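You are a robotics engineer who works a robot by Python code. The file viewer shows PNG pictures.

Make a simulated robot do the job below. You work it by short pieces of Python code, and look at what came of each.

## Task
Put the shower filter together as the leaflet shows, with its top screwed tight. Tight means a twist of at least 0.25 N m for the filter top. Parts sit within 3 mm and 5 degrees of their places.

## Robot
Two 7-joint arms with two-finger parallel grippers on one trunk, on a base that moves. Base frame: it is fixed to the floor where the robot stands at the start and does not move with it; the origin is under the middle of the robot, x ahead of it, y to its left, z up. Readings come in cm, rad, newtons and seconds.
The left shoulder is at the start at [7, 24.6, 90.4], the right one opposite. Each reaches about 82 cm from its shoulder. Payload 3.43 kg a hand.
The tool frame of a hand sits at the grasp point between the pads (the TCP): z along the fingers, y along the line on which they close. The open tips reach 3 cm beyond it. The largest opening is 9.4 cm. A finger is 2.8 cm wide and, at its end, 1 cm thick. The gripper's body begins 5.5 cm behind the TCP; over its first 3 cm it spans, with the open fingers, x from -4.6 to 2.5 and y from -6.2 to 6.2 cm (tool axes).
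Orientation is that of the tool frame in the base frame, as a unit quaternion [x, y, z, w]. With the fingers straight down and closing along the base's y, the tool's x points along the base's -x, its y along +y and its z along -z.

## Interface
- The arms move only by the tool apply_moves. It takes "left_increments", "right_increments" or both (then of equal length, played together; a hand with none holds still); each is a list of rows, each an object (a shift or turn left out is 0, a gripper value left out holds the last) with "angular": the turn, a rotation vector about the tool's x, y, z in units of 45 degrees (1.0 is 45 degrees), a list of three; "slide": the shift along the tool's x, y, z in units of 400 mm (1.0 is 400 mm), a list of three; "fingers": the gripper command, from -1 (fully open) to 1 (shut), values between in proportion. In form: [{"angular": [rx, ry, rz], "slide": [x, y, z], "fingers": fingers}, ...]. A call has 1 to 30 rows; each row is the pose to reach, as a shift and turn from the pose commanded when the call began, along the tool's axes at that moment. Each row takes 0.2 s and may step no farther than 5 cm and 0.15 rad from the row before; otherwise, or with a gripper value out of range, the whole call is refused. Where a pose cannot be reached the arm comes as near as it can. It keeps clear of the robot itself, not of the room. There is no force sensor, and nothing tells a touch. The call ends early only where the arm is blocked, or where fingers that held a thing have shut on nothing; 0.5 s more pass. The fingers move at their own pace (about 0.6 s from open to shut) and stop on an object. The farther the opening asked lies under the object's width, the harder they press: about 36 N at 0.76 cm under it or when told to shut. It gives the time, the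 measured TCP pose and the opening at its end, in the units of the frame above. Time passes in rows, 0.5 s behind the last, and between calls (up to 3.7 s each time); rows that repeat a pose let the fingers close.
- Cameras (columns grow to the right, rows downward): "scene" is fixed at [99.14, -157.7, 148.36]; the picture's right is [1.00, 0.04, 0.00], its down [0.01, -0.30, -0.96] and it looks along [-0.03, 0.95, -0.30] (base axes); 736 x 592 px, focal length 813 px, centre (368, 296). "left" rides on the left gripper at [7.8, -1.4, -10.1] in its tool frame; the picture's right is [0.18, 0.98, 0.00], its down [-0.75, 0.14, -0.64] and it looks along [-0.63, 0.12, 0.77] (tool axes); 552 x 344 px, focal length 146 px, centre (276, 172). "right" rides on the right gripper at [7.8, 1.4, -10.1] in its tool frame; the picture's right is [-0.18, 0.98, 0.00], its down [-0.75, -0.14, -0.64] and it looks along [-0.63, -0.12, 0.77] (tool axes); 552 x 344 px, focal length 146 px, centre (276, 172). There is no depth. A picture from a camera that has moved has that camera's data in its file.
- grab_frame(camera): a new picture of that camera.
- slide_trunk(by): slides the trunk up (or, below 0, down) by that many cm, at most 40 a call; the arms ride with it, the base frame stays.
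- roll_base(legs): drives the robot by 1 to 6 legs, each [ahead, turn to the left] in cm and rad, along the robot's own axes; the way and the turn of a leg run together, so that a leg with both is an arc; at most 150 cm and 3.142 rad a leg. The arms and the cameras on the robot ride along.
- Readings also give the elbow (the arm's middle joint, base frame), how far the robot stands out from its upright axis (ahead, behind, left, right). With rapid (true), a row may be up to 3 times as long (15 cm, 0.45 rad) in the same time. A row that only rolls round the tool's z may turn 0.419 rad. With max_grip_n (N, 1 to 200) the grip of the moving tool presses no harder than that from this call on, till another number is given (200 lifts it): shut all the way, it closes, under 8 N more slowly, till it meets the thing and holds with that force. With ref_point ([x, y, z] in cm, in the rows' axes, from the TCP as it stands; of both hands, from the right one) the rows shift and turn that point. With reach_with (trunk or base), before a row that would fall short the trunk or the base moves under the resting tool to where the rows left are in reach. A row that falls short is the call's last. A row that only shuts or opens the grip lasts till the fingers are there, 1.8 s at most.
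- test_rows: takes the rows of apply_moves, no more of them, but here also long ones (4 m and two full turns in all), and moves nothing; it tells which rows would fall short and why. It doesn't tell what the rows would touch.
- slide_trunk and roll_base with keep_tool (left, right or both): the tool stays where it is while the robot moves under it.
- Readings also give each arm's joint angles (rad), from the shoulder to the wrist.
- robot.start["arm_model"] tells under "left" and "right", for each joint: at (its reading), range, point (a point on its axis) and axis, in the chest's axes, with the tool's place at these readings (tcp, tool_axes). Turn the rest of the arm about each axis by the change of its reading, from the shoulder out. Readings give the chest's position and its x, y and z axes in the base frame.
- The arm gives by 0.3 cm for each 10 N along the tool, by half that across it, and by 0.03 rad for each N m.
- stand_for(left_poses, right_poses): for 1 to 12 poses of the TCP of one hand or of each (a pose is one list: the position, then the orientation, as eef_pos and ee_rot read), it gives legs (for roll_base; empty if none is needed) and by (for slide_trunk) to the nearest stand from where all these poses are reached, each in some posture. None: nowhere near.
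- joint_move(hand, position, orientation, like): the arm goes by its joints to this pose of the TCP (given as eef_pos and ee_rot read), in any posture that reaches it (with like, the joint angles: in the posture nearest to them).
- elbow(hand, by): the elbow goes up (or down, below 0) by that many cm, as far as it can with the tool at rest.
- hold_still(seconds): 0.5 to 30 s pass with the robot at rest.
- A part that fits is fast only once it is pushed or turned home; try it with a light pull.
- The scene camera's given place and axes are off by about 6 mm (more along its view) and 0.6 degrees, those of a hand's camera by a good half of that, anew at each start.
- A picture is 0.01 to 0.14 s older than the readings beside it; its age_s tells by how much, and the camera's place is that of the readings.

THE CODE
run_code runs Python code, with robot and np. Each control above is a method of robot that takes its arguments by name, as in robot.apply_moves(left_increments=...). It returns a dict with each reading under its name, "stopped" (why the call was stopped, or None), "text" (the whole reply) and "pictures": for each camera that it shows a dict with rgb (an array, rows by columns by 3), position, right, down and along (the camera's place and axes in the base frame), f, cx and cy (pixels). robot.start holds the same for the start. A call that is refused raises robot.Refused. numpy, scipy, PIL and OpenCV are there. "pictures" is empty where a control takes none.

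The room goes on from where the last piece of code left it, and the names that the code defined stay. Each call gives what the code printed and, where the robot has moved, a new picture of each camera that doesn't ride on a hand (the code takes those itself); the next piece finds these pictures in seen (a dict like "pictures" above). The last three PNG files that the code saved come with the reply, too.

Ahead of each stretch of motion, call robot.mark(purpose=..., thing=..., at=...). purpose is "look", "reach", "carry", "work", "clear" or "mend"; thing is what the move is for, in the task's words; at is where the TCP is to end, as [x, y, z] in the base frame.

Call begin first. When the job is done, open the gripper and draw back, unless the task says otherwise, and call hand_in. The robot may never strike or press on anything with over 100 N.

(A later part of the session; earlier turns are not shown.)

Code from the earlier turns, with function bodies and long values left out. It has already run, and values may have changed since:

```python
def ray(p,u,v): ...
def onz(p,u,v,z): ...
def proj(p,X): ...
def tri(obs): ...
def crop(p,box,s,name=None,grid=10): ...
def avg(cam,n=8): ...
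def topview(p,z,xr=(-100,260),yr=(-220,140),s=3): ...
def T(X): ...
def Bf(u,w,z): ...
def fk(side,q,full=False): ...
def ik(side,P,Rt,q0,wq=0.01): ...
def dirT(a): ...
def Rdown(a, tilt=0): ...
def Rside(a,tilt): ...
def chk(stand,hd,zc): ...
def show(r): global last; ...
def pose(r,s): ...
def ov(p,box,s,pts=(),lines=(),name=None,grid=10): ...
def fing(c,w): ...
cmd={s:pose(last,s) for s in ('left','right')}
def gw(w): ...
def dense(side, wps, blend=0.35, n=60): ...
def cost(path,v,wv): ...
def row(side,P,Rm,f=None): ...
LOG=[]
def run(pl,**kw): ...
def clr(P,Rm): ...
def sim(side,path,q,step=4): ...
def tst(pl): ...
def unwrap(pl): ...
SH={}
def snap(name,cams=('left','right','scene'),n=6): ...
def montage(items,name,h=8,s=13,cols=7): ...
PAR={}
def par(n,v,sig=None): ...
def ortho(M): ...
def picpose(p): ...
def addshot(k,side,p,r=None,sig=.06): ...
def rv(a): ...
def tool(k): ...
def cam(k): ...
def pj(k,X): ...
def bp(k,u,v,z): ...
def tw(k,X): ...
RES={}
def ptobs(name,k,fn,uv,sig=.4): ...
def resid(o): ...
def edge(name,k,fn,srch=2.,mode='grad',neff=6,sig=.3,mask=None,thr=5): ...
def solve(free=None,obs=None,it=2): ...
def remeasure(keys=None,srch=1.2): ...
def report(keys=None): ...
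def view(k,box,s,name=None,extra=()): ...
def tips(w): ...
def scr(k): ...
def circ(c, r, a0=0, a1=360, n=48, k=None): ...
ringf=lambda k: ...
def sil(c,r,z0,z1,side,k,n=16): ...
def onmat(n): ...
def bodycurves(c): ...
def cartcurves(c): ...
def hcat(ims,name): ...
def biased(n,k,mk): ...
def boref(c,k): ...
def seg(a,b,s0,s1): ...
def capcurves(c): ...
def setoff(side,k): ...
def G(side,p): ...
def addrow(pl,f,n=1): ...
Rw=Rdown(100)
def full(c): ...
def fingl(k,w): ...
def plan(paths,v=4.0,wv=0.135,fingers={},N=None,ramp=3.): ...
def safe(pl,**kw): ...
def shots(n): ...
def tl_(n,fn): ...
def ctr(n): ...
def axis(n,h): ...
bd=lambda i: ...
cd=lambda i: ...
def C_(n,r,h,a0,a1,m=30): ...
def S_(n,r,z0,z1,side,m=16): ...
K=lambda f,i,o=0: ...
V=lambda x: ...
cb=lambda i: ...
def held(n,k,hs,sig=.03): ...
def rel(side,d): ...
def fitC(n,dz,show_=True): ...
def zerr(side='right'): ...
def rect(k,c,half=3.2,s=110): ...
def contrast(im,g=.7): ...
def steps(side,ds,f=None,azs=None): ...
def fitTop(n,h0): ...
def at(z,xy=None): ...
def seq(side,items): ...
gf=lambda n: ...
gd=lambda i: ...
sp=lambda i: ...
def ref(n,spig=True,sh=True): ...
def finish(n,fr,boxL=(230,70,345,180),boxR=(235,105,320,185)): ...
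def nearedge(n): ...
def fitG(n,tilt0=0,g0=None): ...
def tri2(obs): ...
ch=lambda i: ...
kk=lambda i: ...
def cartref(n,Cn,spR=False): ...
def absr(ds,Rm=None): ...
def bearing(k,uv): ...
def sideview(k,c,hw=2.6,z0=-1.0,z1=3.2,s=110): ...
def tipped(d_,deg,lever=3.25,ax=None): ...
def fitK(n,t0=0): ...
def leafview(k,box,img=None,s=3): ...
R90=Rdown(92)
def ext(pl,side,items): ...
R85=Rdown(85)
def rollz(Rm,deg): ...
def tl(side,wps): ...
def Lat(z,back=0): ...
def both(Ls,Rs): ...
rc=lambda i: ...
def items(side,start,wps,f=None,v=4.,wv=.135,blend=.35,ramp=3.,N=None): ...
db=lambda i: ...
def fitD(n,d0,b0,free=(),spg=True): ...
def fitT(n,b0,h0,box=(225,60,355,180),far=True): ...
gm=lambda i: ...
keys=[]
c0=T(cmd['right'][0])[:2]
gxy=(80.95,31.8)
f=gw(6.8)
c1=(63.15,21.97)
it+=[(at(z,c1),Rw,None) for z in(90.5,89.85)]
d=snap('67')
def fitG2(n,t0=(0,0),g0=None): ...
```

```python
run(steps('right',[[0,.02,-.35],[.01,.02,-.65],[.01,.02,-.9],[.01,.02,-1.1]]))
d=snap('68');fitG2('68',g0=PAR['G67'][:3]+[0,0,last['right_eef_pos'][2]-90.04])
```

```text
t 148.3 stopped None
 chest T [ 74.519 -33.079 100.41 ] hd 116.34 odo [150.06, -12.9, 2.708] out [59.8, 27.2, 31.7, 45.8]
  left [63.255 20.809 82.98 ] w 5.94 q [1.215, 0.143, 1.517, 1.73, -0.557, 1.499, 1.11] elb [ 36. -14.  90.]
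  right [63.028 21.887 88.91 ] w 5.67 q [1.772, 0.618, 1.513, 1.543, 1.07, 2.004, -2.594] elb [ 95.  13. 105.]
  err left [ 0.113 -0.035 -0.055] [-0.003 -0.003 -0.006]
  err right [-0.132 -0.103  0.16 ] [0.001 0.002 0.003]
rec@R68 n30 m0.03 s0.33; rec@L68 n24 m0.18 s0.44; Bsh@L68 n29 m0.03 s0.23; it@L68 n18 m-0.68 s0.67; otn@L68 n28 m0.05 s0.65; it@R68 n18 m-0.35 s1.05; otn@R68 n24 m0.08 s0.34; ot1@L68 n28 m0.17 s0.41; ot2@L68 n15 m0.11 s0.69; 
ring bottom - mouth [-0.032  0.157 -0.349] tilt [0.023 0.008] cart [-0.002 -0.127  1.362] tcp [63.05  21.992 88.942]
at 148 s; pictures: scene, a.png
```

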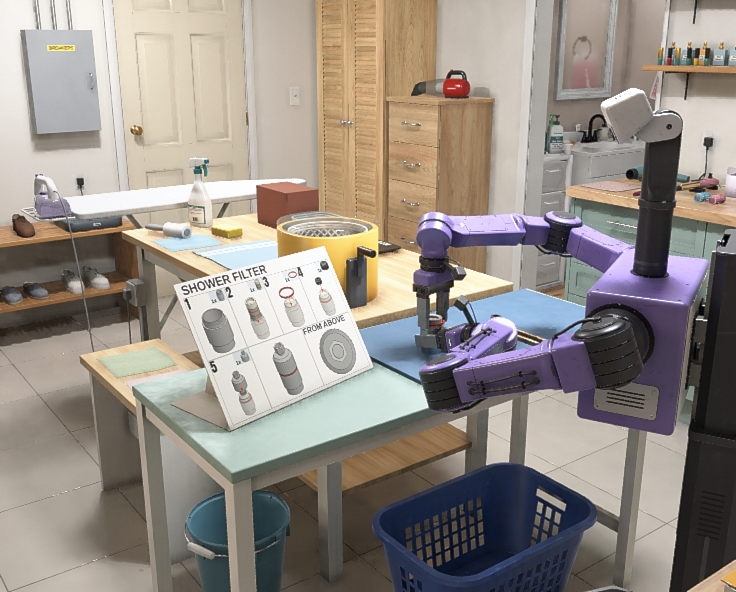

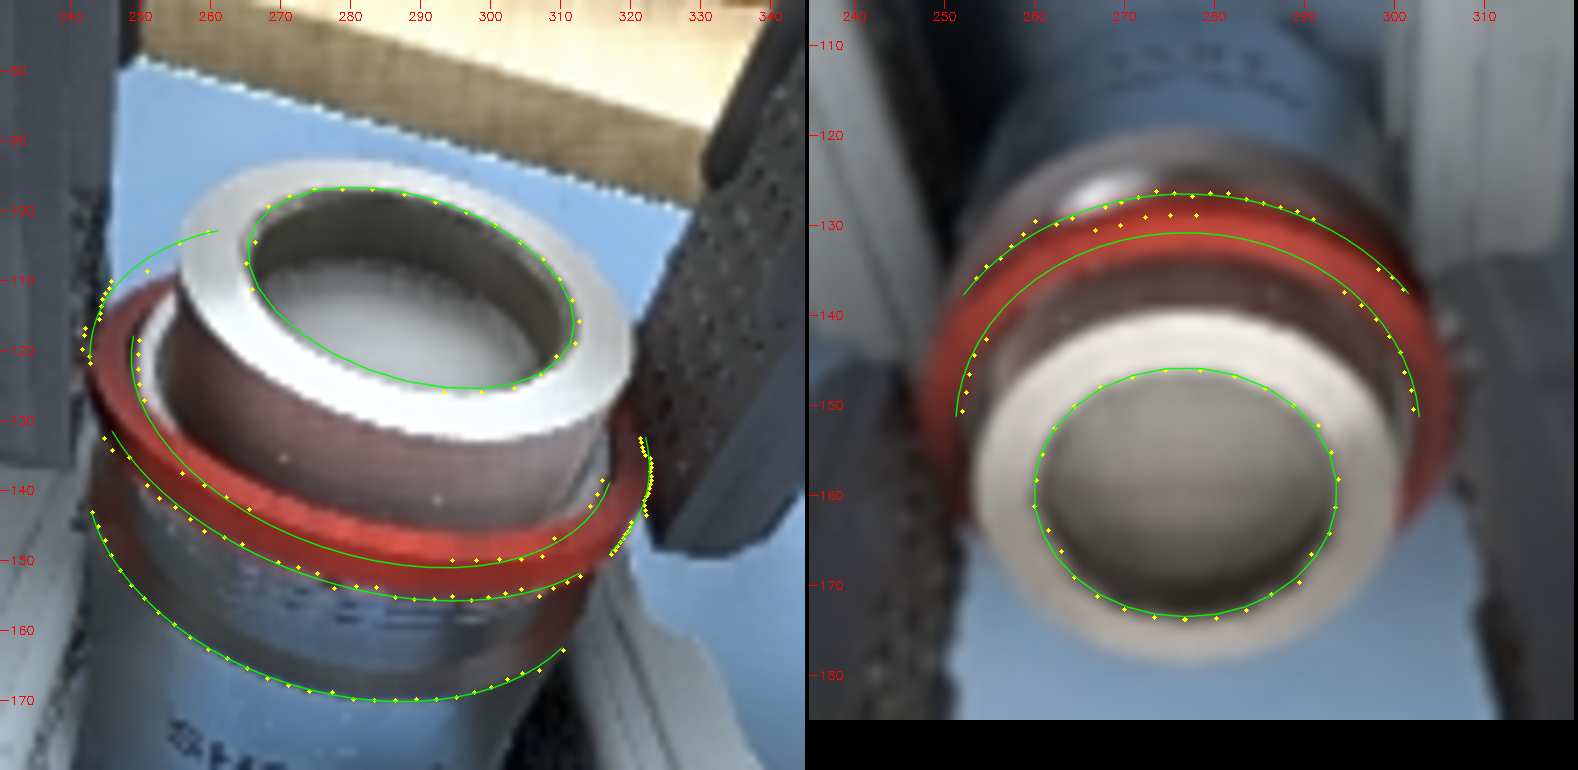

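```python
fitG2('68',t0=(0,.15),g0=PAR['G67'][:3]+[0,0,-1.1])
robot.mark(purpose='mend',thing='red ring',at=[float(x) for x in rel('right',[0,-.14,-.35])])
run(steps('right',[[0,-.08,.02],[0,-.15,0],[0,-.15,-.15],[0,-.14,-.35]]))
d=snap('69');fitG2('69',t0=PAR['G68'][3:],g0=PAR['G68'][:3]+[0,-.1,last['right_eef_pos'][2]-88.92])
```

```text
rec@R68 n30 m0.08 s0.31; rec@L68 n24 m0.21 s0.42; Bsh@L68 n29 m0.03 s0.24; it@L68 n30 m-0.11 s0.51; otn@L68 n30 m-0.02 s0.17; it@R68 n28 m-0.08 s0.39; otn@R68 n25 m0.18 s0.27; ot1@L68 n29 m-0.03 s0.36; ot2@L68 n22 m0.02 s0.47; 
ring bottom - mouth [-0.037  0.057 -0.372] tilt [0.001 0.187] cart [ 0.007 -0.131  1.366] tcp [63.06  22.    88.926]
t 149.4 stopped None
 chest T [ 74.511 -33.072 100.41 ] hd 116.35 odo [150.06, -12.9, 2.708] out [59.7, 27.2, 31.7, 45.9]
  left [63.255 20.809 82.98 ] w 5.94 q [1.215, 0.141, 1.515, 1.73, -0.559, 1.501, 1.11] elb [ 36. -14.  90.]
  right [63.063 21.883 88.77 ] w 5.67 q [1.766, 0.621, 1.513, 1.55, 1.068, 1.995, -2.585] elb [ 96.  13. 105.]
  err left [ 0.113 -0.035 -0.055] [-0.002  0.    -0.006]
  err right [-0.097  0.033  0.37 ] [-0.001 -0.002  0.003]
rec@R69 n30 m-0.02 s0.37; rec@L69 n25 m0.25 s0.44; Bsh@L69 n29 m0.02 s0.23; it@L69 n17 m-0.18 s0.64; otn@L69 n12 m-0.16 s0.93; it@R69 n27 m-0.11 s0.53; otn@R69 n28 m0.30 s0.28; ot1@L69 n29 m0.07 s0.33; ot2@L69 n18 m-0.06 s0.60; 
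ring bottom - mouth [-0.043 -0.09  -0.497] tilt [0.017 0.214] cart [ 0.009 -0.106  1.363] tcp [63.058 21.94  88.747]
at 149 s; pictures: scene, a.png
```

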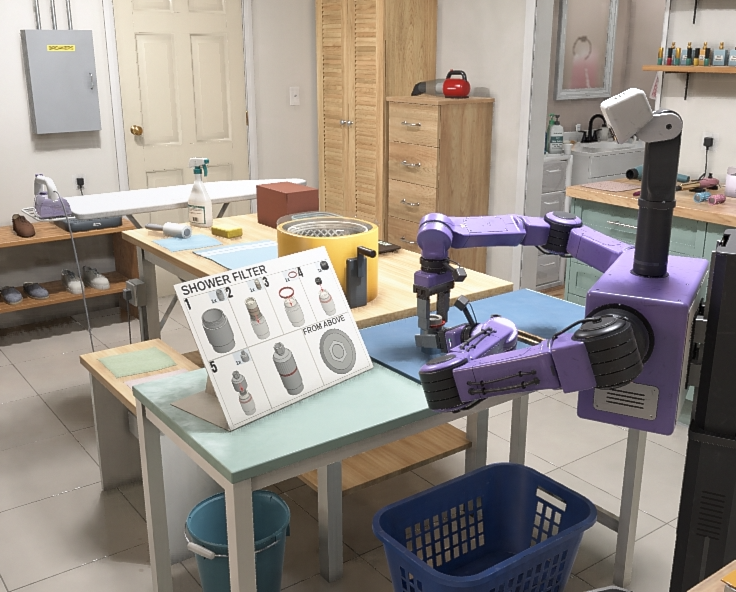

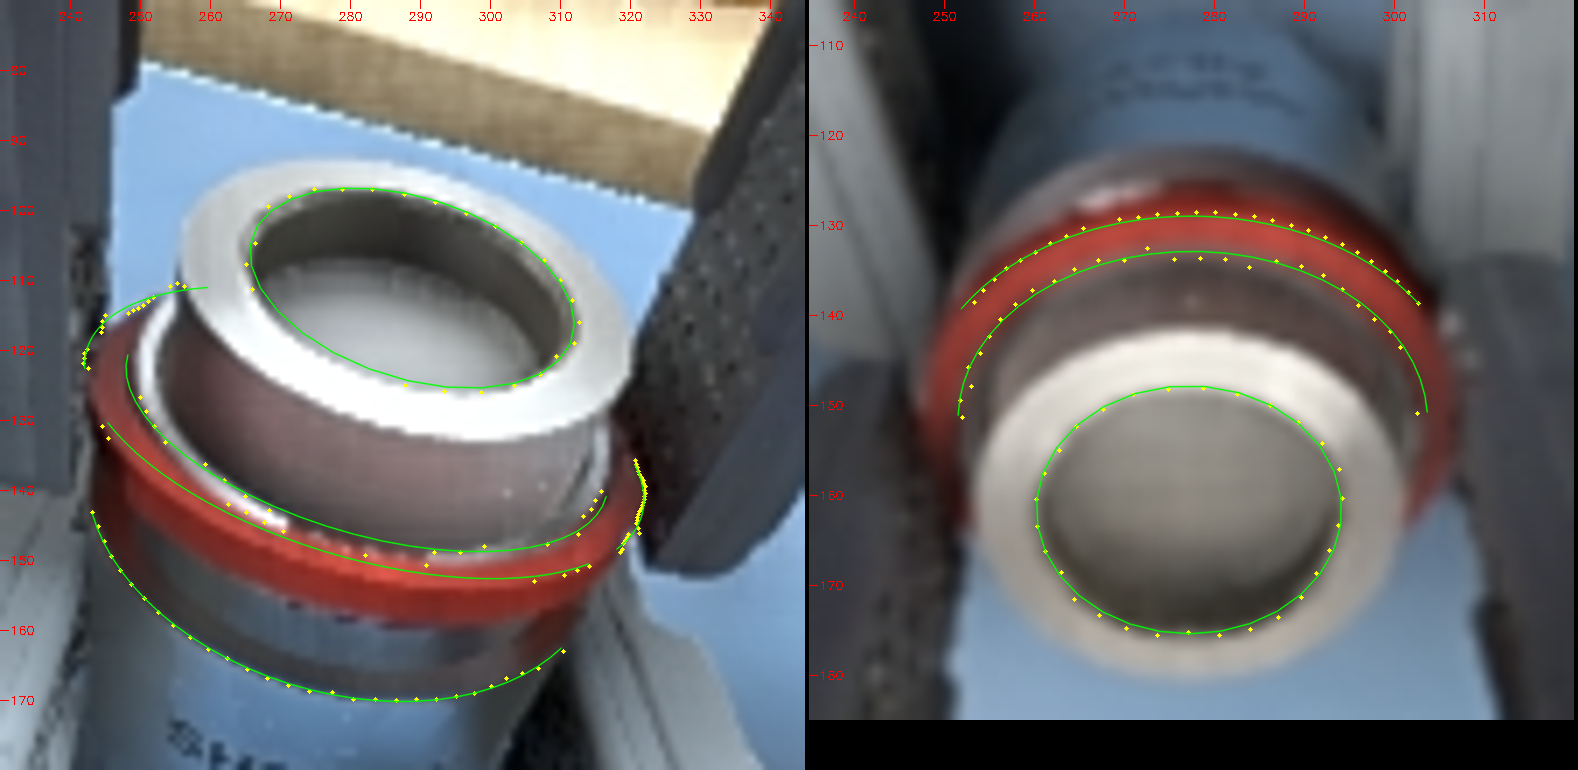

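```python
robot.mark(purpose='carry',thing='red ring',at=[float(x) for x in rel('right',[0,.05,-.5])])
pl=steps('right',[[0,.03,-.15],[0,.05,-.33],[0,.05,-.5]]);run(pl)
if zerr()<0.4: run(seq('right',[(*cmd['right'],gw(6.6))]))
d=snap('70')
hcat([crop(d['left'],(230,80,345,180),7),crop(d['right'],(235,105,320,185),9)],'a.png')
```

```text
t 150.3 stopped None
 chest T [ 74.508 -33.044 100.4  ] hd 116.34 odo [150.06, -12.9, 2.708] out [59.7, 27.2, 31.7, 46.0]
  left [63.247 20.815 82.98 ] w 5.94 q [1.215, 0.143, 1.517, 1.73, -0.559, 1.501, 1.11] elb [ 36. -14.  90.]
  right [63.127 21.948 87.99 ] w 5.68 q [1.756, 0.623, 1.511, 1.555, 1.066, 1.983, -2.576] elb [ 95.  13. 105.]
  err left [ 0.106 -0.029 -0.055] [-0.    -0.    -0.008]
  err right [-0.033  0.048  0.09 ] [0.    0.    0.003]
t 150.8 stopped None
 chest T [ 74.509 -33.058 100.41 ] hd 116.35 odo [150.06, -12.9, 2.708] out [59.7, 27.2, 31.7, 46.0]
  left [63.261 20.817 82.99 ] w 5.94 q [1.216, 0.141, 1.515, 1.73, -0.559, 1.503, 1.108] elb [ 36. -14.  90.]
  right [63.031 21.858 87.91 ] w 6.6 q [1.752, 0.623, 1.511, 1.555, 1.065, 1.979, -2.574] elb [ 96.  13. 105.]
  err left [ 0.12  -0.027 -0.045] [-0.002 -0.001 -0.003]
  err right [-0.129 -0.042  0.01 ] [0.    0.    0.003]
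at 151 s; pictures: scene, a.png
```

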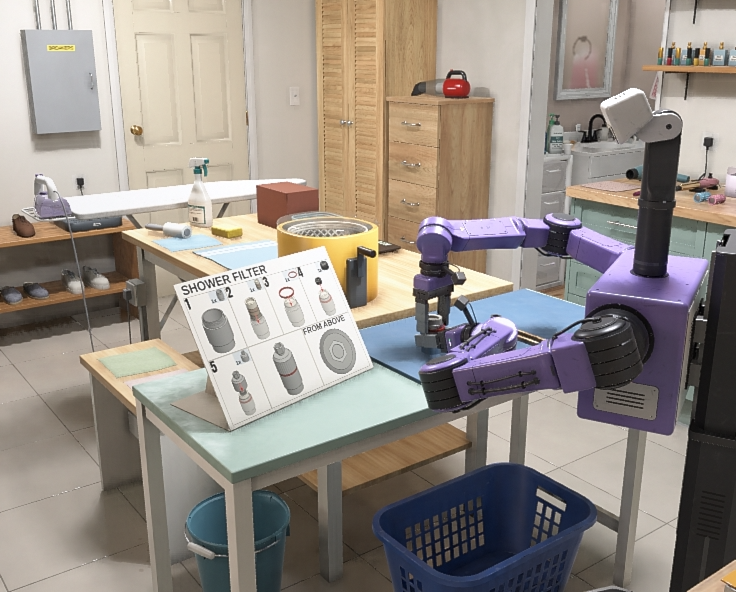

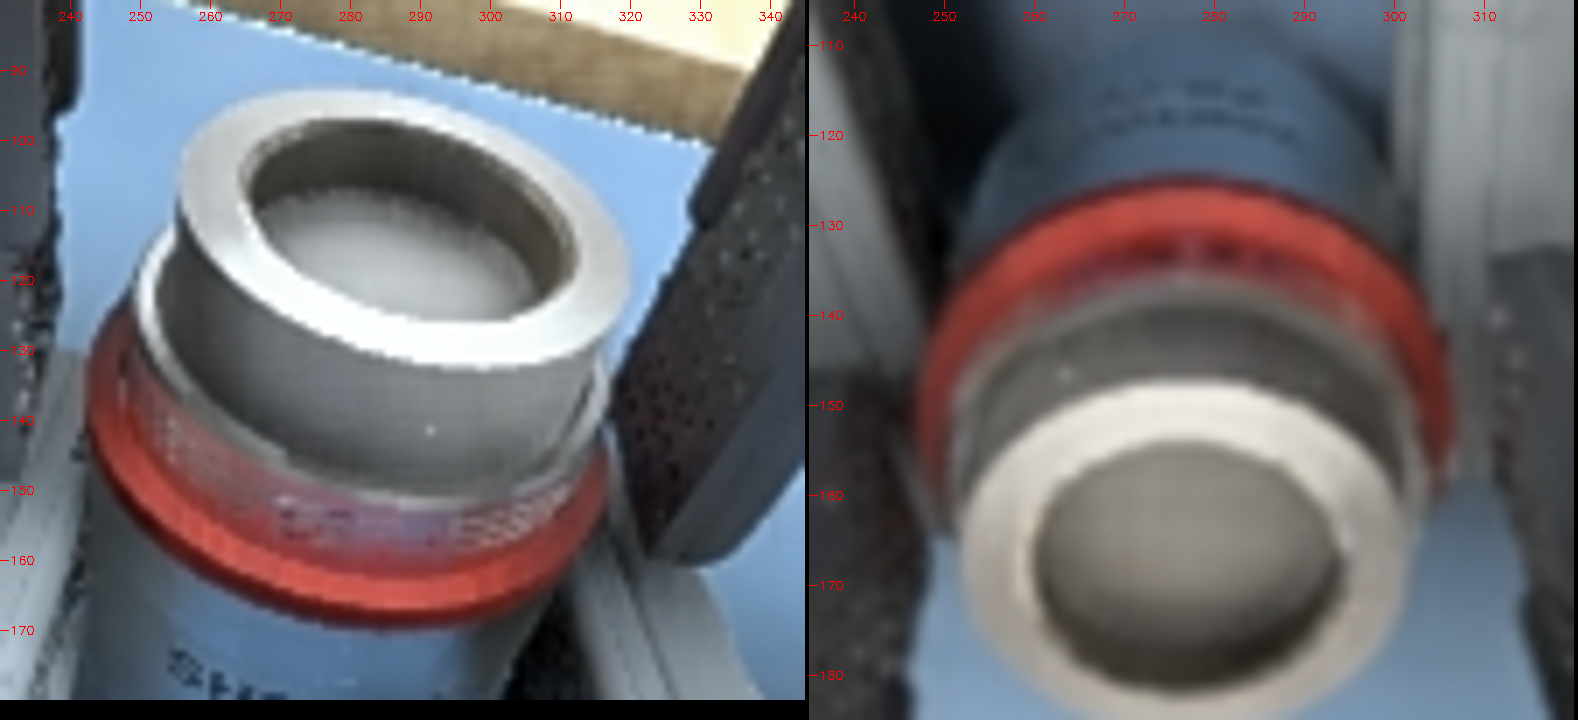

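```python
shots('70');L,Rr='L70','R70'
par('D70',PAR['D61'],[.1,.1,.1,.007,.007]);par('rd',[1.58,1.5,.08,.8,2.12],[.05,.03,.03,.2,.02]);rd=lambda i:PAR['rd'][i]
edge('of',L,C_('D70',K(rd,4),V(0),75,285),1.5);edge('on',L,C_('D70',K(rd,4),V(0),-60,60),1.5);edge('in',L,C_('D70',K(rd,0),V(0),-60,60),1.5)
edge('fl',L,C_('D70',K(rd,1),lambda:-rd(3),140,220),2.)
edge('on',Rr,C_('D70',K(rd,4),V(0),-180,180),1.5);edge('in',Rr,C_('D70',K(rd,0),V(0),-60,60),1.5)
finish('70',['D70','rd','sh_L70','sh_R70'],(245,85,330,145),(245,135,310,190));print(PAR['D70'],PAR['rd'])
for k in ['44','45','46']: print(k,T(SH[k]['r']['right_eef_pos']),SH[k]['r']['right_grip_width'],T(SH[k]['cmd']['right'][0]))
shots('45')
hcat([contrast(crop(SH['30']['left'],(255,25,340,110),7),.6),contrast(crop(SH['45']['right'],(250,125,305,180),10),.6),contrast(crop(SH['58']['left'],(315,120,355,155),14),.6)],'b.png')
```

```text
of@L70 n30 m0.04 s0.15; on@L70 n30 m-0.02 s0.13; in@L70 n30 m0.07 s0.18; fl@L70 n28 m0.24 s0.73; on@R70 n30 m0.08 s0.20; in@R70 n30 m-0.11 s0.19; 
[63.071 21.93  87.675  0.009 -0.001] [1.541 1.502 0.08  0.737 2.116]
44 [63.075 21.785 91.94 ] 2.82 [63.1  21.93 90.79]
45 [70.929 31.561 82.44 ] 4.53 [71.  31.5 82.3]
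46 [63.096 21.973 88.16 ] 7.03 [63.05 21.88 88.1 ]
at 151 s; pictures: a.png, b.png
```

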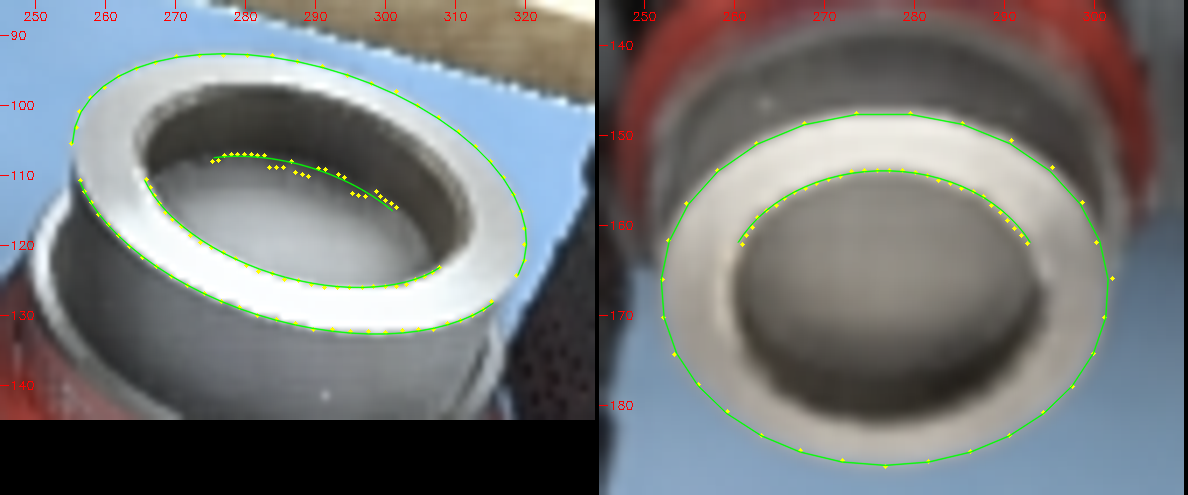

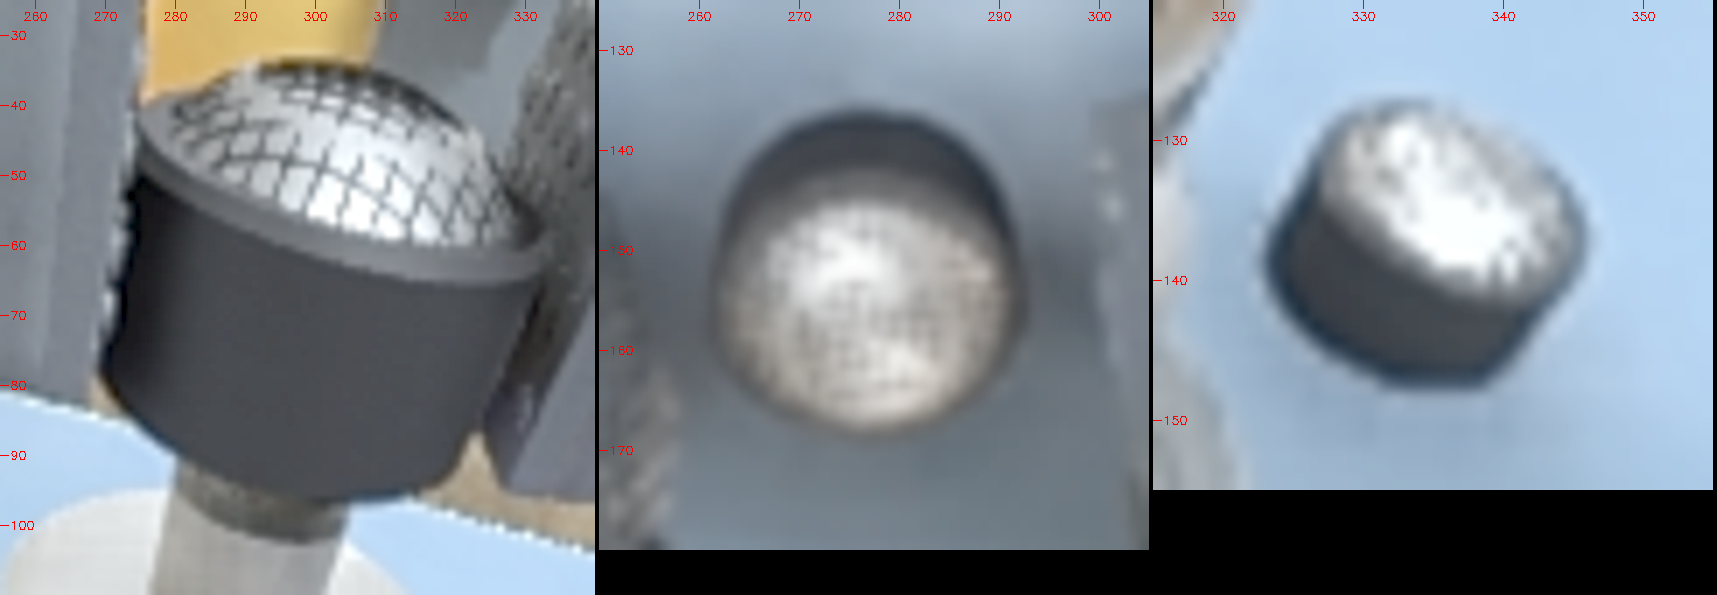

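```python
def fitKm(ks,c0):
    par('Km',[*c0,79.12,0,0],[.5,.5,.02,1e-4,1e-4]);keys=[]
    for k in ks:
        edge('Kb',k,C_('Km',K(kk,0,-.02),V(0),-75,75),2.5);keys.append('Kb@'+k)
        if k[0]=='R': edge('Kt',k,C_('Km',K(kk,0,-.02),K(kk,2),110,250),2.5,neff=4);keys.append('Kt@'+k)
    solve(['Km']+['sh_'+k for k in ks],keys);report(keys);print(PAR['Km'][:3],[tool(k)[0] for k in ks])
    im=view(ks[0],(240,115,315,185),10)
    for k in keys: del RES[k]
    return im
fitKm(['R45'],(70.95,31.4))
kxy=PAR['Km'][:2]+[.08,-.03]
robot.mark(purpose='reach',thing='mesh cap',at=[float(x) for x in at(83.05,kxy)])
c0=T(cmd['right'][0])[:2]
it=items('right',cmd['right'],[(at(93.3,c0),Rw),(at(89.5,kxy),R90),(at(82.97,kxy),R90)],None,v=3.2,blend=.42)
it=[(P,Rm,gw(6.6) if i<4 else gw(4.5)) for i,(P,Rm,_) in enumerate(it)]
for P,_,_ in it: print(T(P).round(1),end=' ')
safe(seq('right',it),max_grip_n=25)
d=snap('71');shots('71')
hcat([fitKm(['R71'],PAR['Km'][:2]),contrast(crop(d['left'],(300,100,375,165),10))],'a.png')
```

```text
Kb@R45 n30 m-0.46 s0.31; Kt@R45 n21 m-1.17 s0.22; 
[70.91  31.374 79.107] [array([70.878, 31.551, 82.519])]
[63.2 21.9 88.9] [63.2 21.9 90.8] [64.1 23.  92.8] [65.8 25.1 92. ] [67.6 27.2 91.2] [69.3 29.3 90.3] [70.7 31.  88.6] [71.  31.3 85.8] [71.  31.3 83.9] [71.  31.3 83. ] {'right_increments': 10} every row is in reach
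t 153.4 stopped None
 chest T [ 74.475 -32.877 100.43 ] hd 116.35 odo [150.06, -12.9, 2.708] out [64.0, 27.2, 31.7, 49.3]
  left [63.255 20.809 82.98 ] w 5.94 q [1.215, 0.143, 1.515, 1.728, -0.56, 1.501, 1.11] elb [ 36. -14.  90.]
  right [71.007 31.242 83.06 ] w 4.45 q [1.682, 0.756, 1.45, 1.374, 1.063, 1.873, -2.7] elb [ 99.  13. 102.]
  err left [ 0.113 -0.035 -0.055] [-0.001 -0.002 -0.004]
  err right [ 0.017 -0.102  0.09 ] [-0.003 -0.001  0.002]
Kb@R71 n30 m-0.47 s0.31; Kt@R71 n28 m-0.97 s0.29; 
[70.874 31.388 79.109] [array([71.035, 31.28 , 83.214])]
at 153 s; pictures: scene, a.png
```

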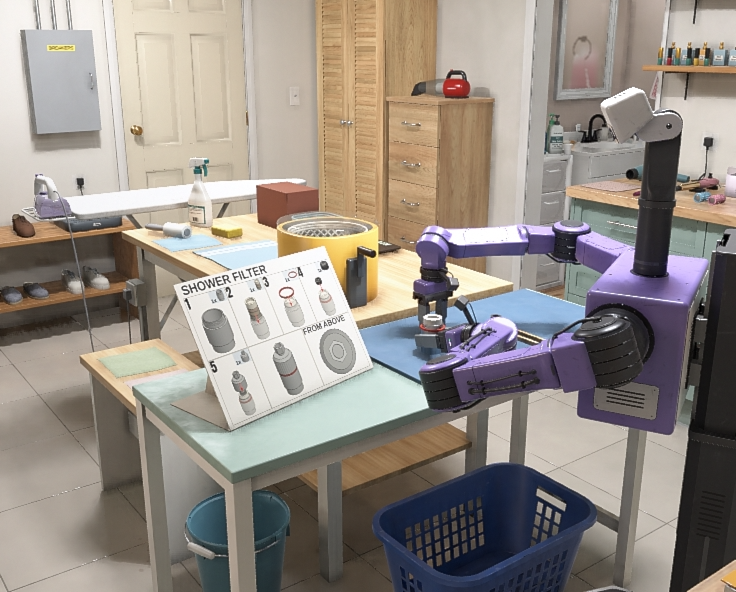

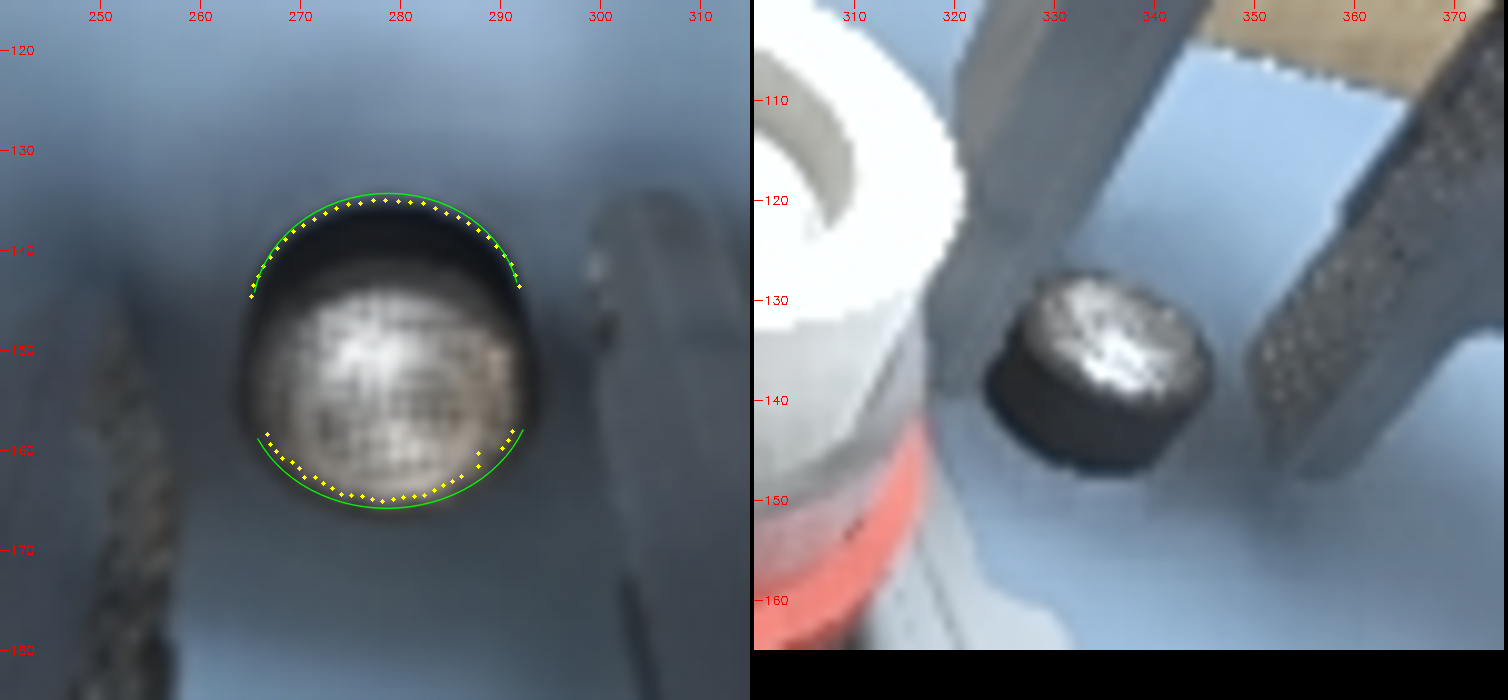

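```python
P=rel('right',[-.1,.1,0])
run(seq('right',[(P,R90,gw(3.6)),(P,R90,1.)]),max_grip_n=25)
d=snap('72');assert 2.6<last['right_grip_width']<3.1
c0=T(P)[:2];c1=(63.11,21.93)
robot.mark(purpose='carry',thing='mesh cap',at=[float(x) for x in at(90.9,c1)])
it=items('right',cmd['right'],[(at(90,c0+[-.5,-.5]),R90),(at(95.2,c1),Rw),(at(91.92,c1),Rw)],None,v=3.,blend=.55)
for P,_,_ in it: print(T(P).round(1),end=' ')
safe(seq('right',it))
d=snap('73')
def fitK2(n,k0=None,t0=(0,0),bot=True):
    shots(n);L,Rr='L'+n,'R'+n;Dn,Kn='D'+n,'K'+n
    par(Dn,PAR['D70'],[.1,.1,.03,.005,.005])
    for k in(L,Rr): edge('on',k,C_(Dn,K(rd,4),V(0),-60,60),1.8)
    edge('in',L,C_(Dn,K(rd,0),V(0),-60,60),1.5)
    par(Kn,np.r_[tw(Rr,[0,0,3.95])[0] if k0 is None else k0,t0],[.3,.3,.1,.015,.03])
    if bot: edge('Kb',L,C_(Kn,K(kk,0,-.02),V(0),-70,70),3)
    edge('Kt',L,C_(Kn,K(kk,0),K(kk,1),-70,70),2.5,neff=4,thr=3);edge('Kt',Rr,C_(Kn,K(kk,0,-.02),K(kk,2),125,235),2,neff=4)
    if bot:
        for sg in(-1,1): edge('Ks%d'%sg,L,S_(Kn,K(kk,0),.1,.7,sg),2,neff=3)
    sd=finish(n,[Dn,Kn,'sh_'+L,'sh_'+Rr],(245,55,345,150),(245,105,320,180))
    dlt=axis(Kn,0)-axis(Dn,0);P,Rt=tool(Rr)
    print('cap bottom - recess mouth',dlt,'tilt',PAR[Kn][3:],'in tool',Rt.T@(PAR[Kn][:3]-P),'tcp',P,'cart',PAR[Dn]);return dlt
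fitK2('73');
```

```text
t 155.1 stopped None
 chest T [ 74.475 -32.877 100.43 ] hd 116.35 odo [150.06, -12.9, 2.708] out [64.1, 27.2, 31.7, 49.1]
  left [63.255 20.809 82.98 ] w 5.94 q [1.215, 0.141, 1.515, 1.728, -0.56, 1.501, 1.11] elb [ 36. -14.  90.]
  right [70.96  31.408 82.97 ] w 2.84 q [1.681, 0.747, 1.45, 1.365, 1.065, 1.871, -2.7] elb [ 99.  13. 103.]
  err left [ 0.113 -0.035 -0.055] [-0.002 -0.001 -0.003]
  err right [ 0.07  -0.036  0.   ] [0.    0.    0.002]
[70.8 31.4 83.9] [70.7 31.3 85.6] [70.3 30.8 88.2] [69.4 29.7 90.4] [67.9 27.9 91.8] [66.4 26.  92.8] [64.9 24.1 93.9] [63.3 22.2 94.5] [63.1 21.9 92.8] [63.1 21.9 91.9] {'right_increments': 10} every row is in reach
t 157.6 stopped None
 chest T [ 74.473 -32.863 100.4  ] hd 116.34 odo [150.06, -12.9, 2.708] out [59.8, 27.2, 31.7, 45.5]
  left [63.261 20.817 82.98 ] w 5.94 q [1.215, 0.143, 1.515, 1.73, -0.559, 1.501, 1.11] elb [ 36. -14.  90.]
  right [63.01  22.041 92.04 ] w 2.84 q [1.822, 0.606, 1.531, 1.513, 1.073, 2.072, -2.641] elb [ 95.  13. 107.]
  err left [ 0.12  -0.027 -0.055] [-0.001  0.002 -0.006]
  err right [-0.1    0.111  0.12 ] [-0.006  0.     0.001]
on@L73 n29 m-0.14 s0.20; on@R73 n30 m-0.05 s0.20; in@L73 n30 m0.31 s0.14; Kb@L73 n11 m-0.62 s0.87; Kt@L73 n5 m0.11 s0.72; Kt@R73 n30 m-0.02 s0.08; Ks-1@L73 n16 m-0.15 s0.52; Ks1@L73 n16 m0.32 s0.12; 
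cap bottom - recess mouth [-0.089  0.058  0.577] tilt [-0.012 -0.05 ] in tool [ 0.039 -0.023  3.828] tcp [62.951 22.03  92.056] cart [63.05  21.935 87.652  0.008  0.   ]
at 158 s; pictures: scene, a.png
```

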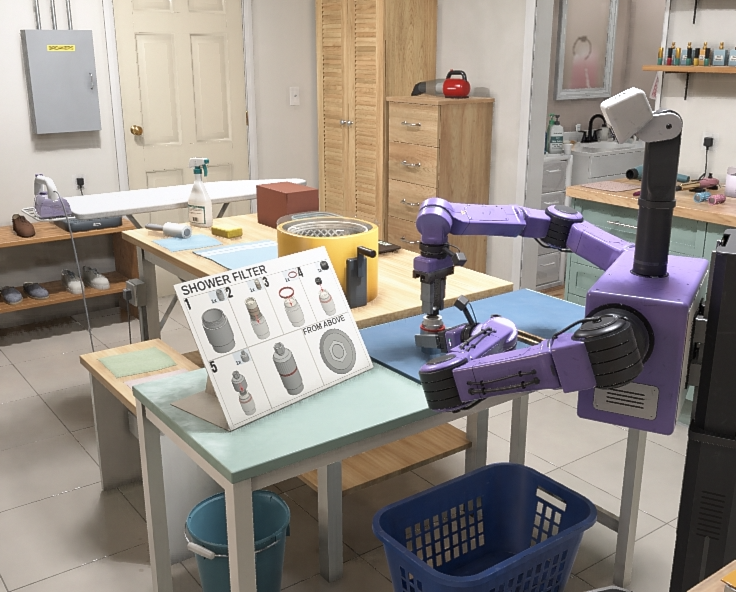

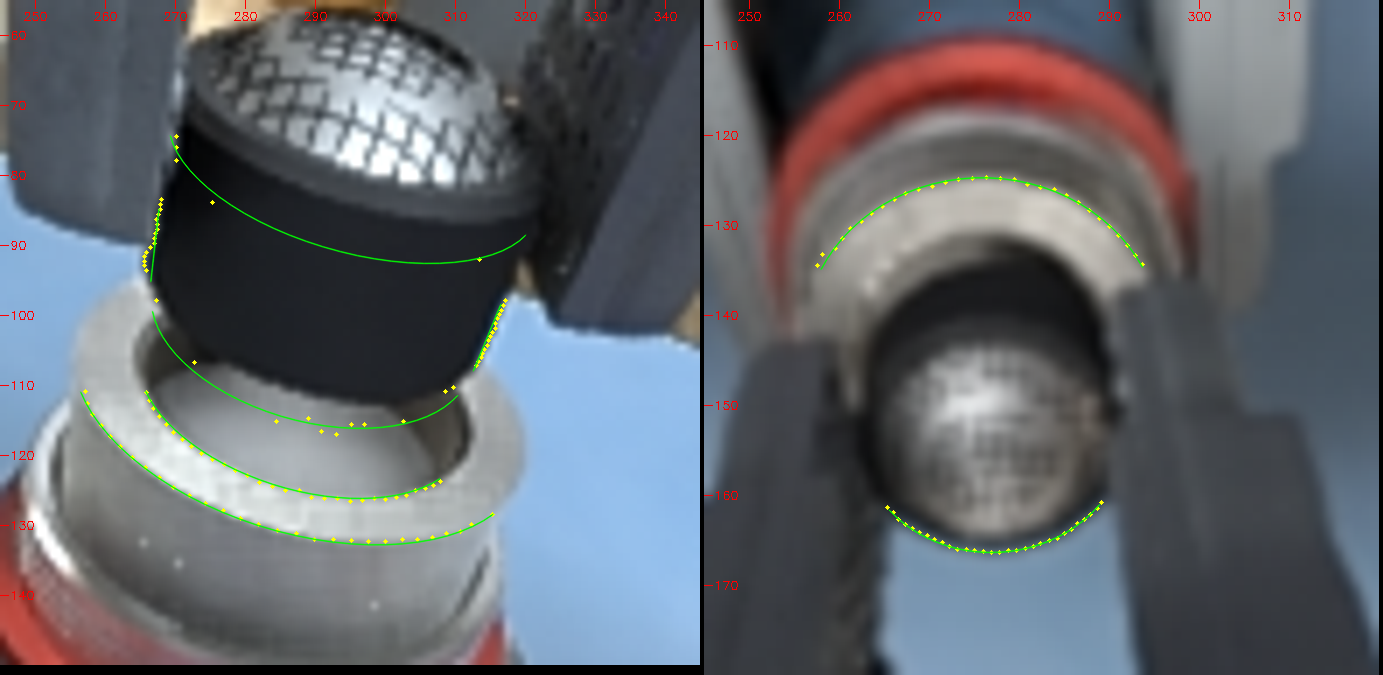

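```python
fitK2('73',k0=tw('R73',[-.03,0,3.65])[0]);
hcat([contrast(crop(SH[k]['right'],(250,120,305,180),10),.6) for k in('71','72','73')],'b.png')
```

```text
on@L73 n29 m-0.13 s0.20; on@R73 n30 m-0.07 s0.20; in@L73 n30 m0.30 s0.14; Kb@L73 n29 m-0.04 s0.37; Kt@L73 n30 m-0.06 s0.29; Kt@R73 n30 m-0.14 s0.11; Ks-1@L73 n16 m0.24 s0.39; Ks1@L73 n16 m-0.05 s0.18; 
cap bottom - recess mouth [-0.094 -0.142  0.828] tilt [-0.     0.023] in tool [0.225 0.014 3.621] tcp [62.951 22.044 92.093] cart [63.051 21.96  87.643  0.008  0.   ]
at 158 s; pictures: a.png, b.png
```

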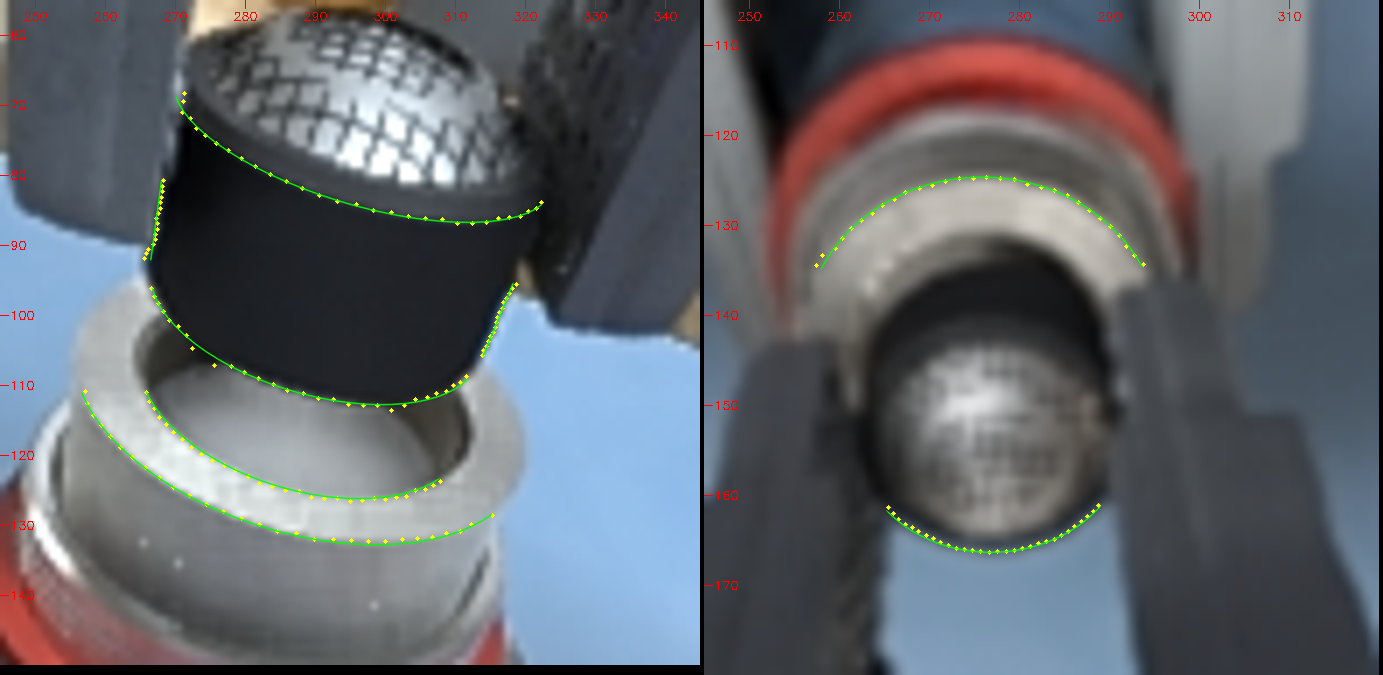

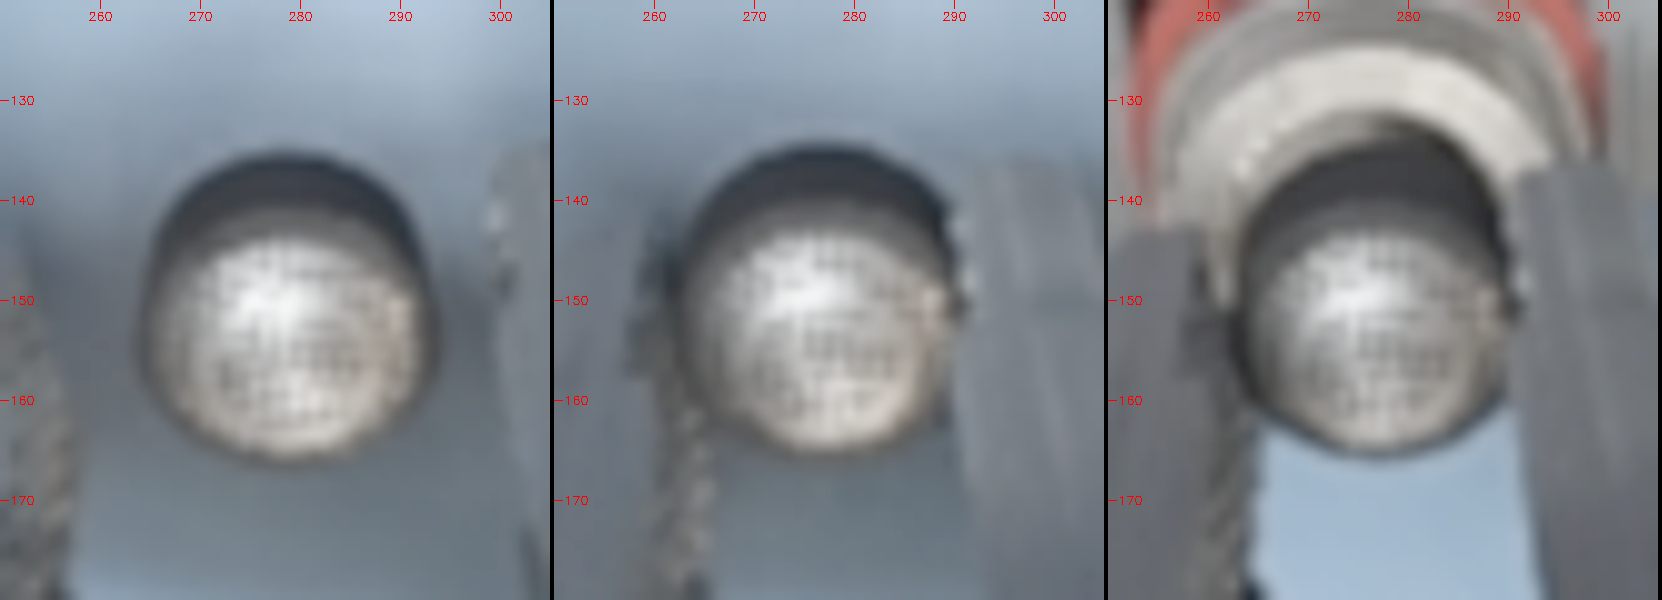

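```python
run(steps('right',[[.09,.1,-.3],[.1,.12,-.6],[.1,.12,-.85],[.1,.12,-1.08]]))
d=snap('74');shots('74');fitK2('74',k0=tw('R74',[.2,0,3.63])[0],bot=False);
hcat([contrast(crop(d['left'],(245,70,335,150),9),.7),contrast(crop(d['right'],(245,110,310,180),10),.7)],'b.png')
```

```text
t 158.8 stopped None
 chest T [ 74.467 -32.871 100.4  ] hd 116.35 odo [150.06, -12.9, 2.708] out [59.9, 27.2, 31.7, 45.7]
  left [63.261 20.817 82.98 ] w 5.94 q [1.215, 0.143, 1.515, 1.73, -0.559, 1.501, 1.11] elb [ 36. -14.  90.]
  right [63.227 22.137 91.04 ] w 2.84 q [1.803, 0.614, 1.527, 1.525, 1.07, 2.047, -2.627] elb [ 95.  13. 106.]
  err left [ 0.12  -0.027 -0.055] [-0.003  0.002 -0.003]
  err right [0.017 0.087 0.2  ] [-0.004 -0.     0.001]
on@L74 n30 m-0.10 s0.28; on@R74 n28 m-0.08 s0.16; in@L74 n30 m0.14 s0.29; Kt@L74 n23 m-0.24 s0.55; Kt@R74 n30 m-0.11 s0.15; 
cap bottom - recess mouth [ 0.056 -0.217 -0.093] tilt [0.001 0.043] in tool [0.341 0.042 3.484] tcp [63.119 22.113 91.036] cart [63.065 21.986 87.646  0.008 -0.001]
at 159 s; pictures: scene, a.png, b.png
```

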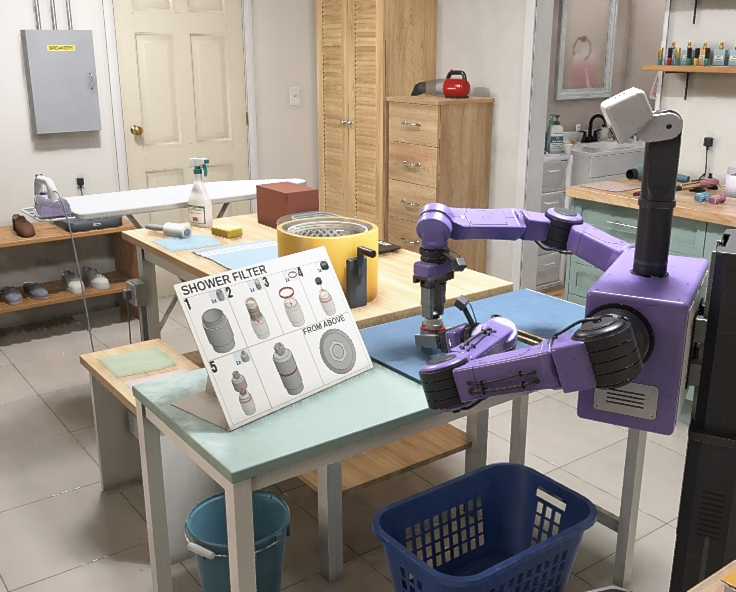

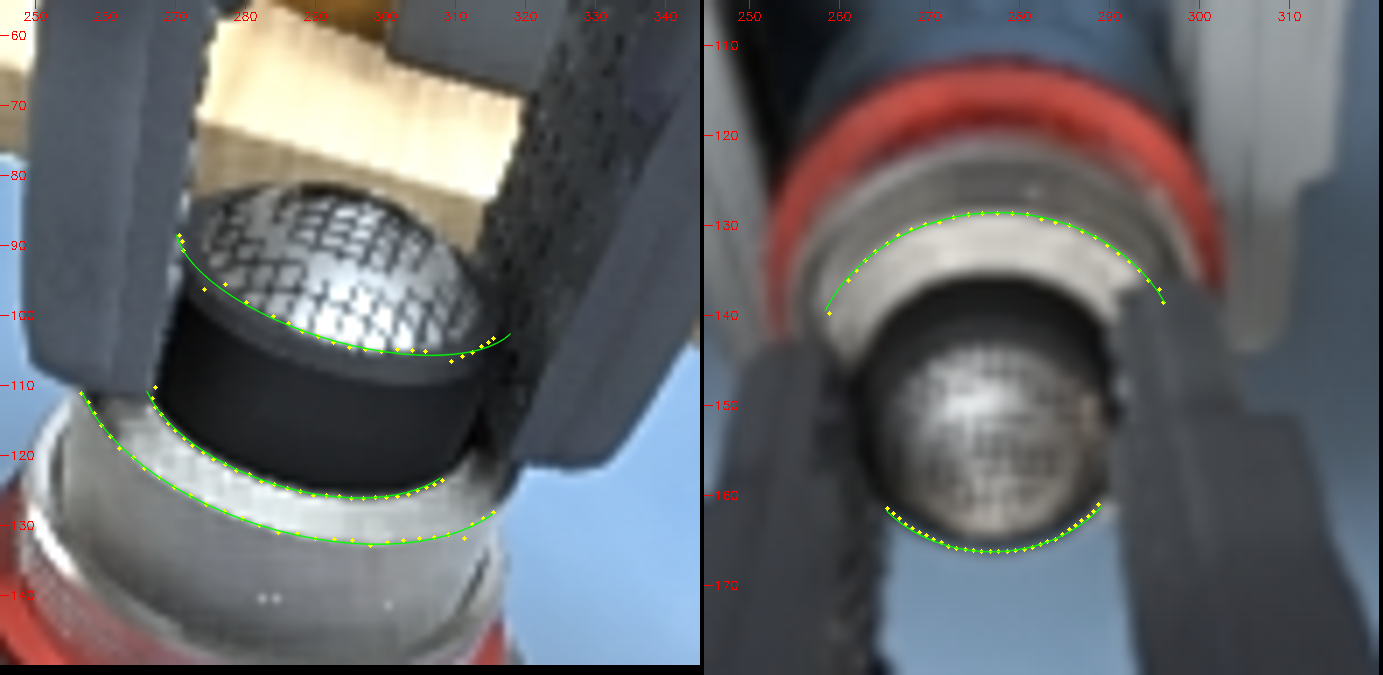

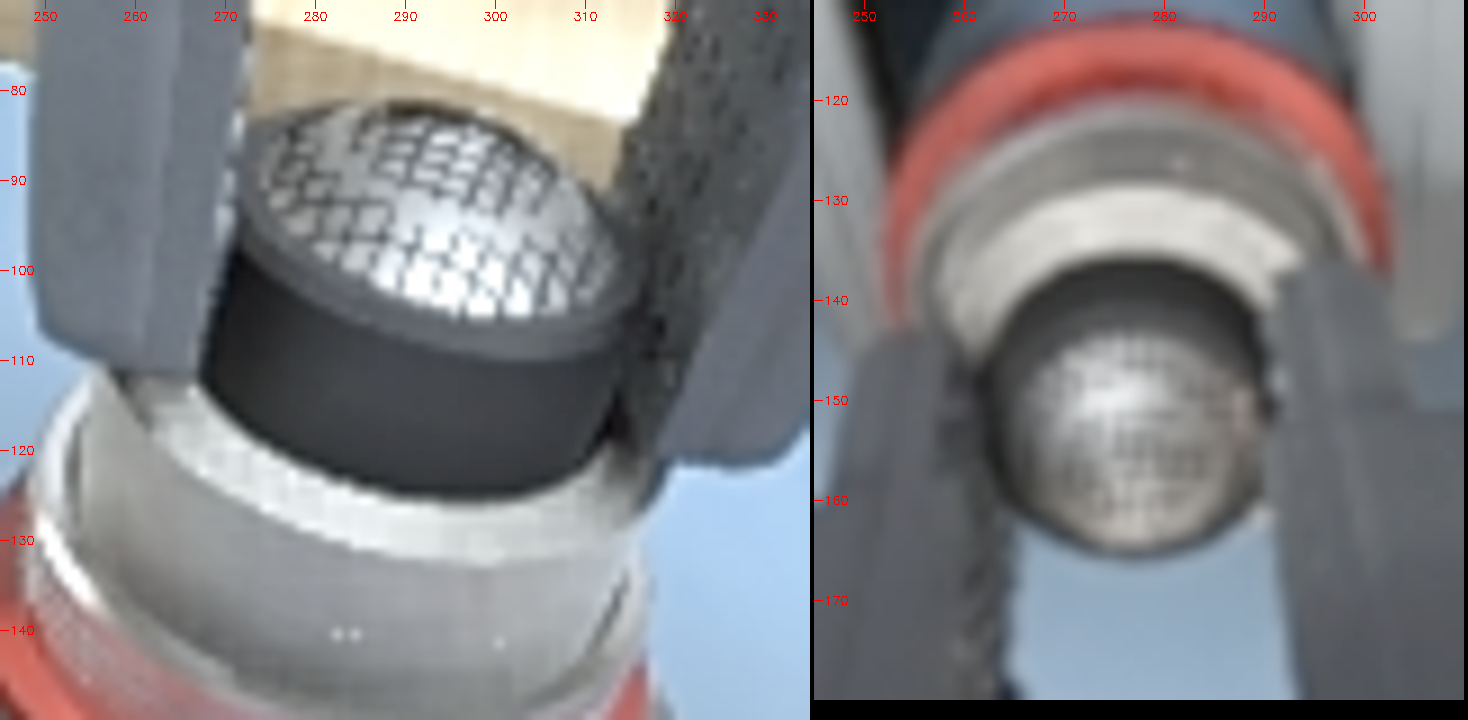

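```python
robot.mark(purpose='work',thing='mesh cap',at=[float(x) for x in rel('right',[0,0,-.3])])
run(steps('right',[[0,0,-.25],[0,0,-.5],[0,0,-.7]]))
d=snap('75')
def capz(n,z0):
    shots(n);L='L'+n;Dn,Kn='D'+n,'K'+n
    par(Dn,PAR['D70'],[.1,.1,.01,.005,.005])
    edge('on',L,C_(Dn,K(rd,4),V(0),-50,50),1.8);edge('in',L,C_(Dn,K(rd,0),V(0),-50,50),1.5)
    solve([Dn],['on@'+L,'in@'+L]);par('kz',[z0],[.5])
    edge('Kt',L,C_(Dn,K(kk,0),lambda:PAR['kz'][0],-55,55),1.8,thr=1.5);solve(['kz'],['Kt@'+L]);report(['Kt@'+L])
    im=view(L,(245,75,335,160),7)
    for k in('on@','in@','Kt@'): del RES[k+L]
    print(n,'cap edge over face',PAR['kz'],PAR[Dn][:3]);return contrast(im)
hcat([capz('74',1.05),capz('75',1.05+last['right_eef_pos'][2]-91.04)],'a.png')
```

```text
t 159.6 stopped None
 chest T [ 74.473 -32.927 100.41 ] hd 116.35 odo [150.06, -12.9, 2.708] out [59.7, 27.2, 31.7, 45.8]
  left [63.255 20.809 82.98 ] w 5.94 q [1.213, 0.141, 1.515, 1.726, -0.56, 1.499, 1.114] elb [ 36. -14.  90.]
  right [63.13  22.112 90.65 ] w 2.84 q [1.796, 0.618, 1.527, 1.531, 1.07, 2.039, -2.62] elb [ 95.  12. 106.]
  err left [ 0.113 -0.035 -0.055] [-0.003  0.001 -0.007]
  err right [-0.08   0.062  0.51 ] [-0.007 -0.002  0.001]
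Kt@L74 n26 m0.06 s1.07; 
74 cap edge over face [0.982] [63.064 21.871 87.673]
Kt@L75 n29 m-0.03 s0.28; 
75 cap edge over face [0.699] [63.055 21.835 87.672]
at 160 s; pictures: scene, a.png
```

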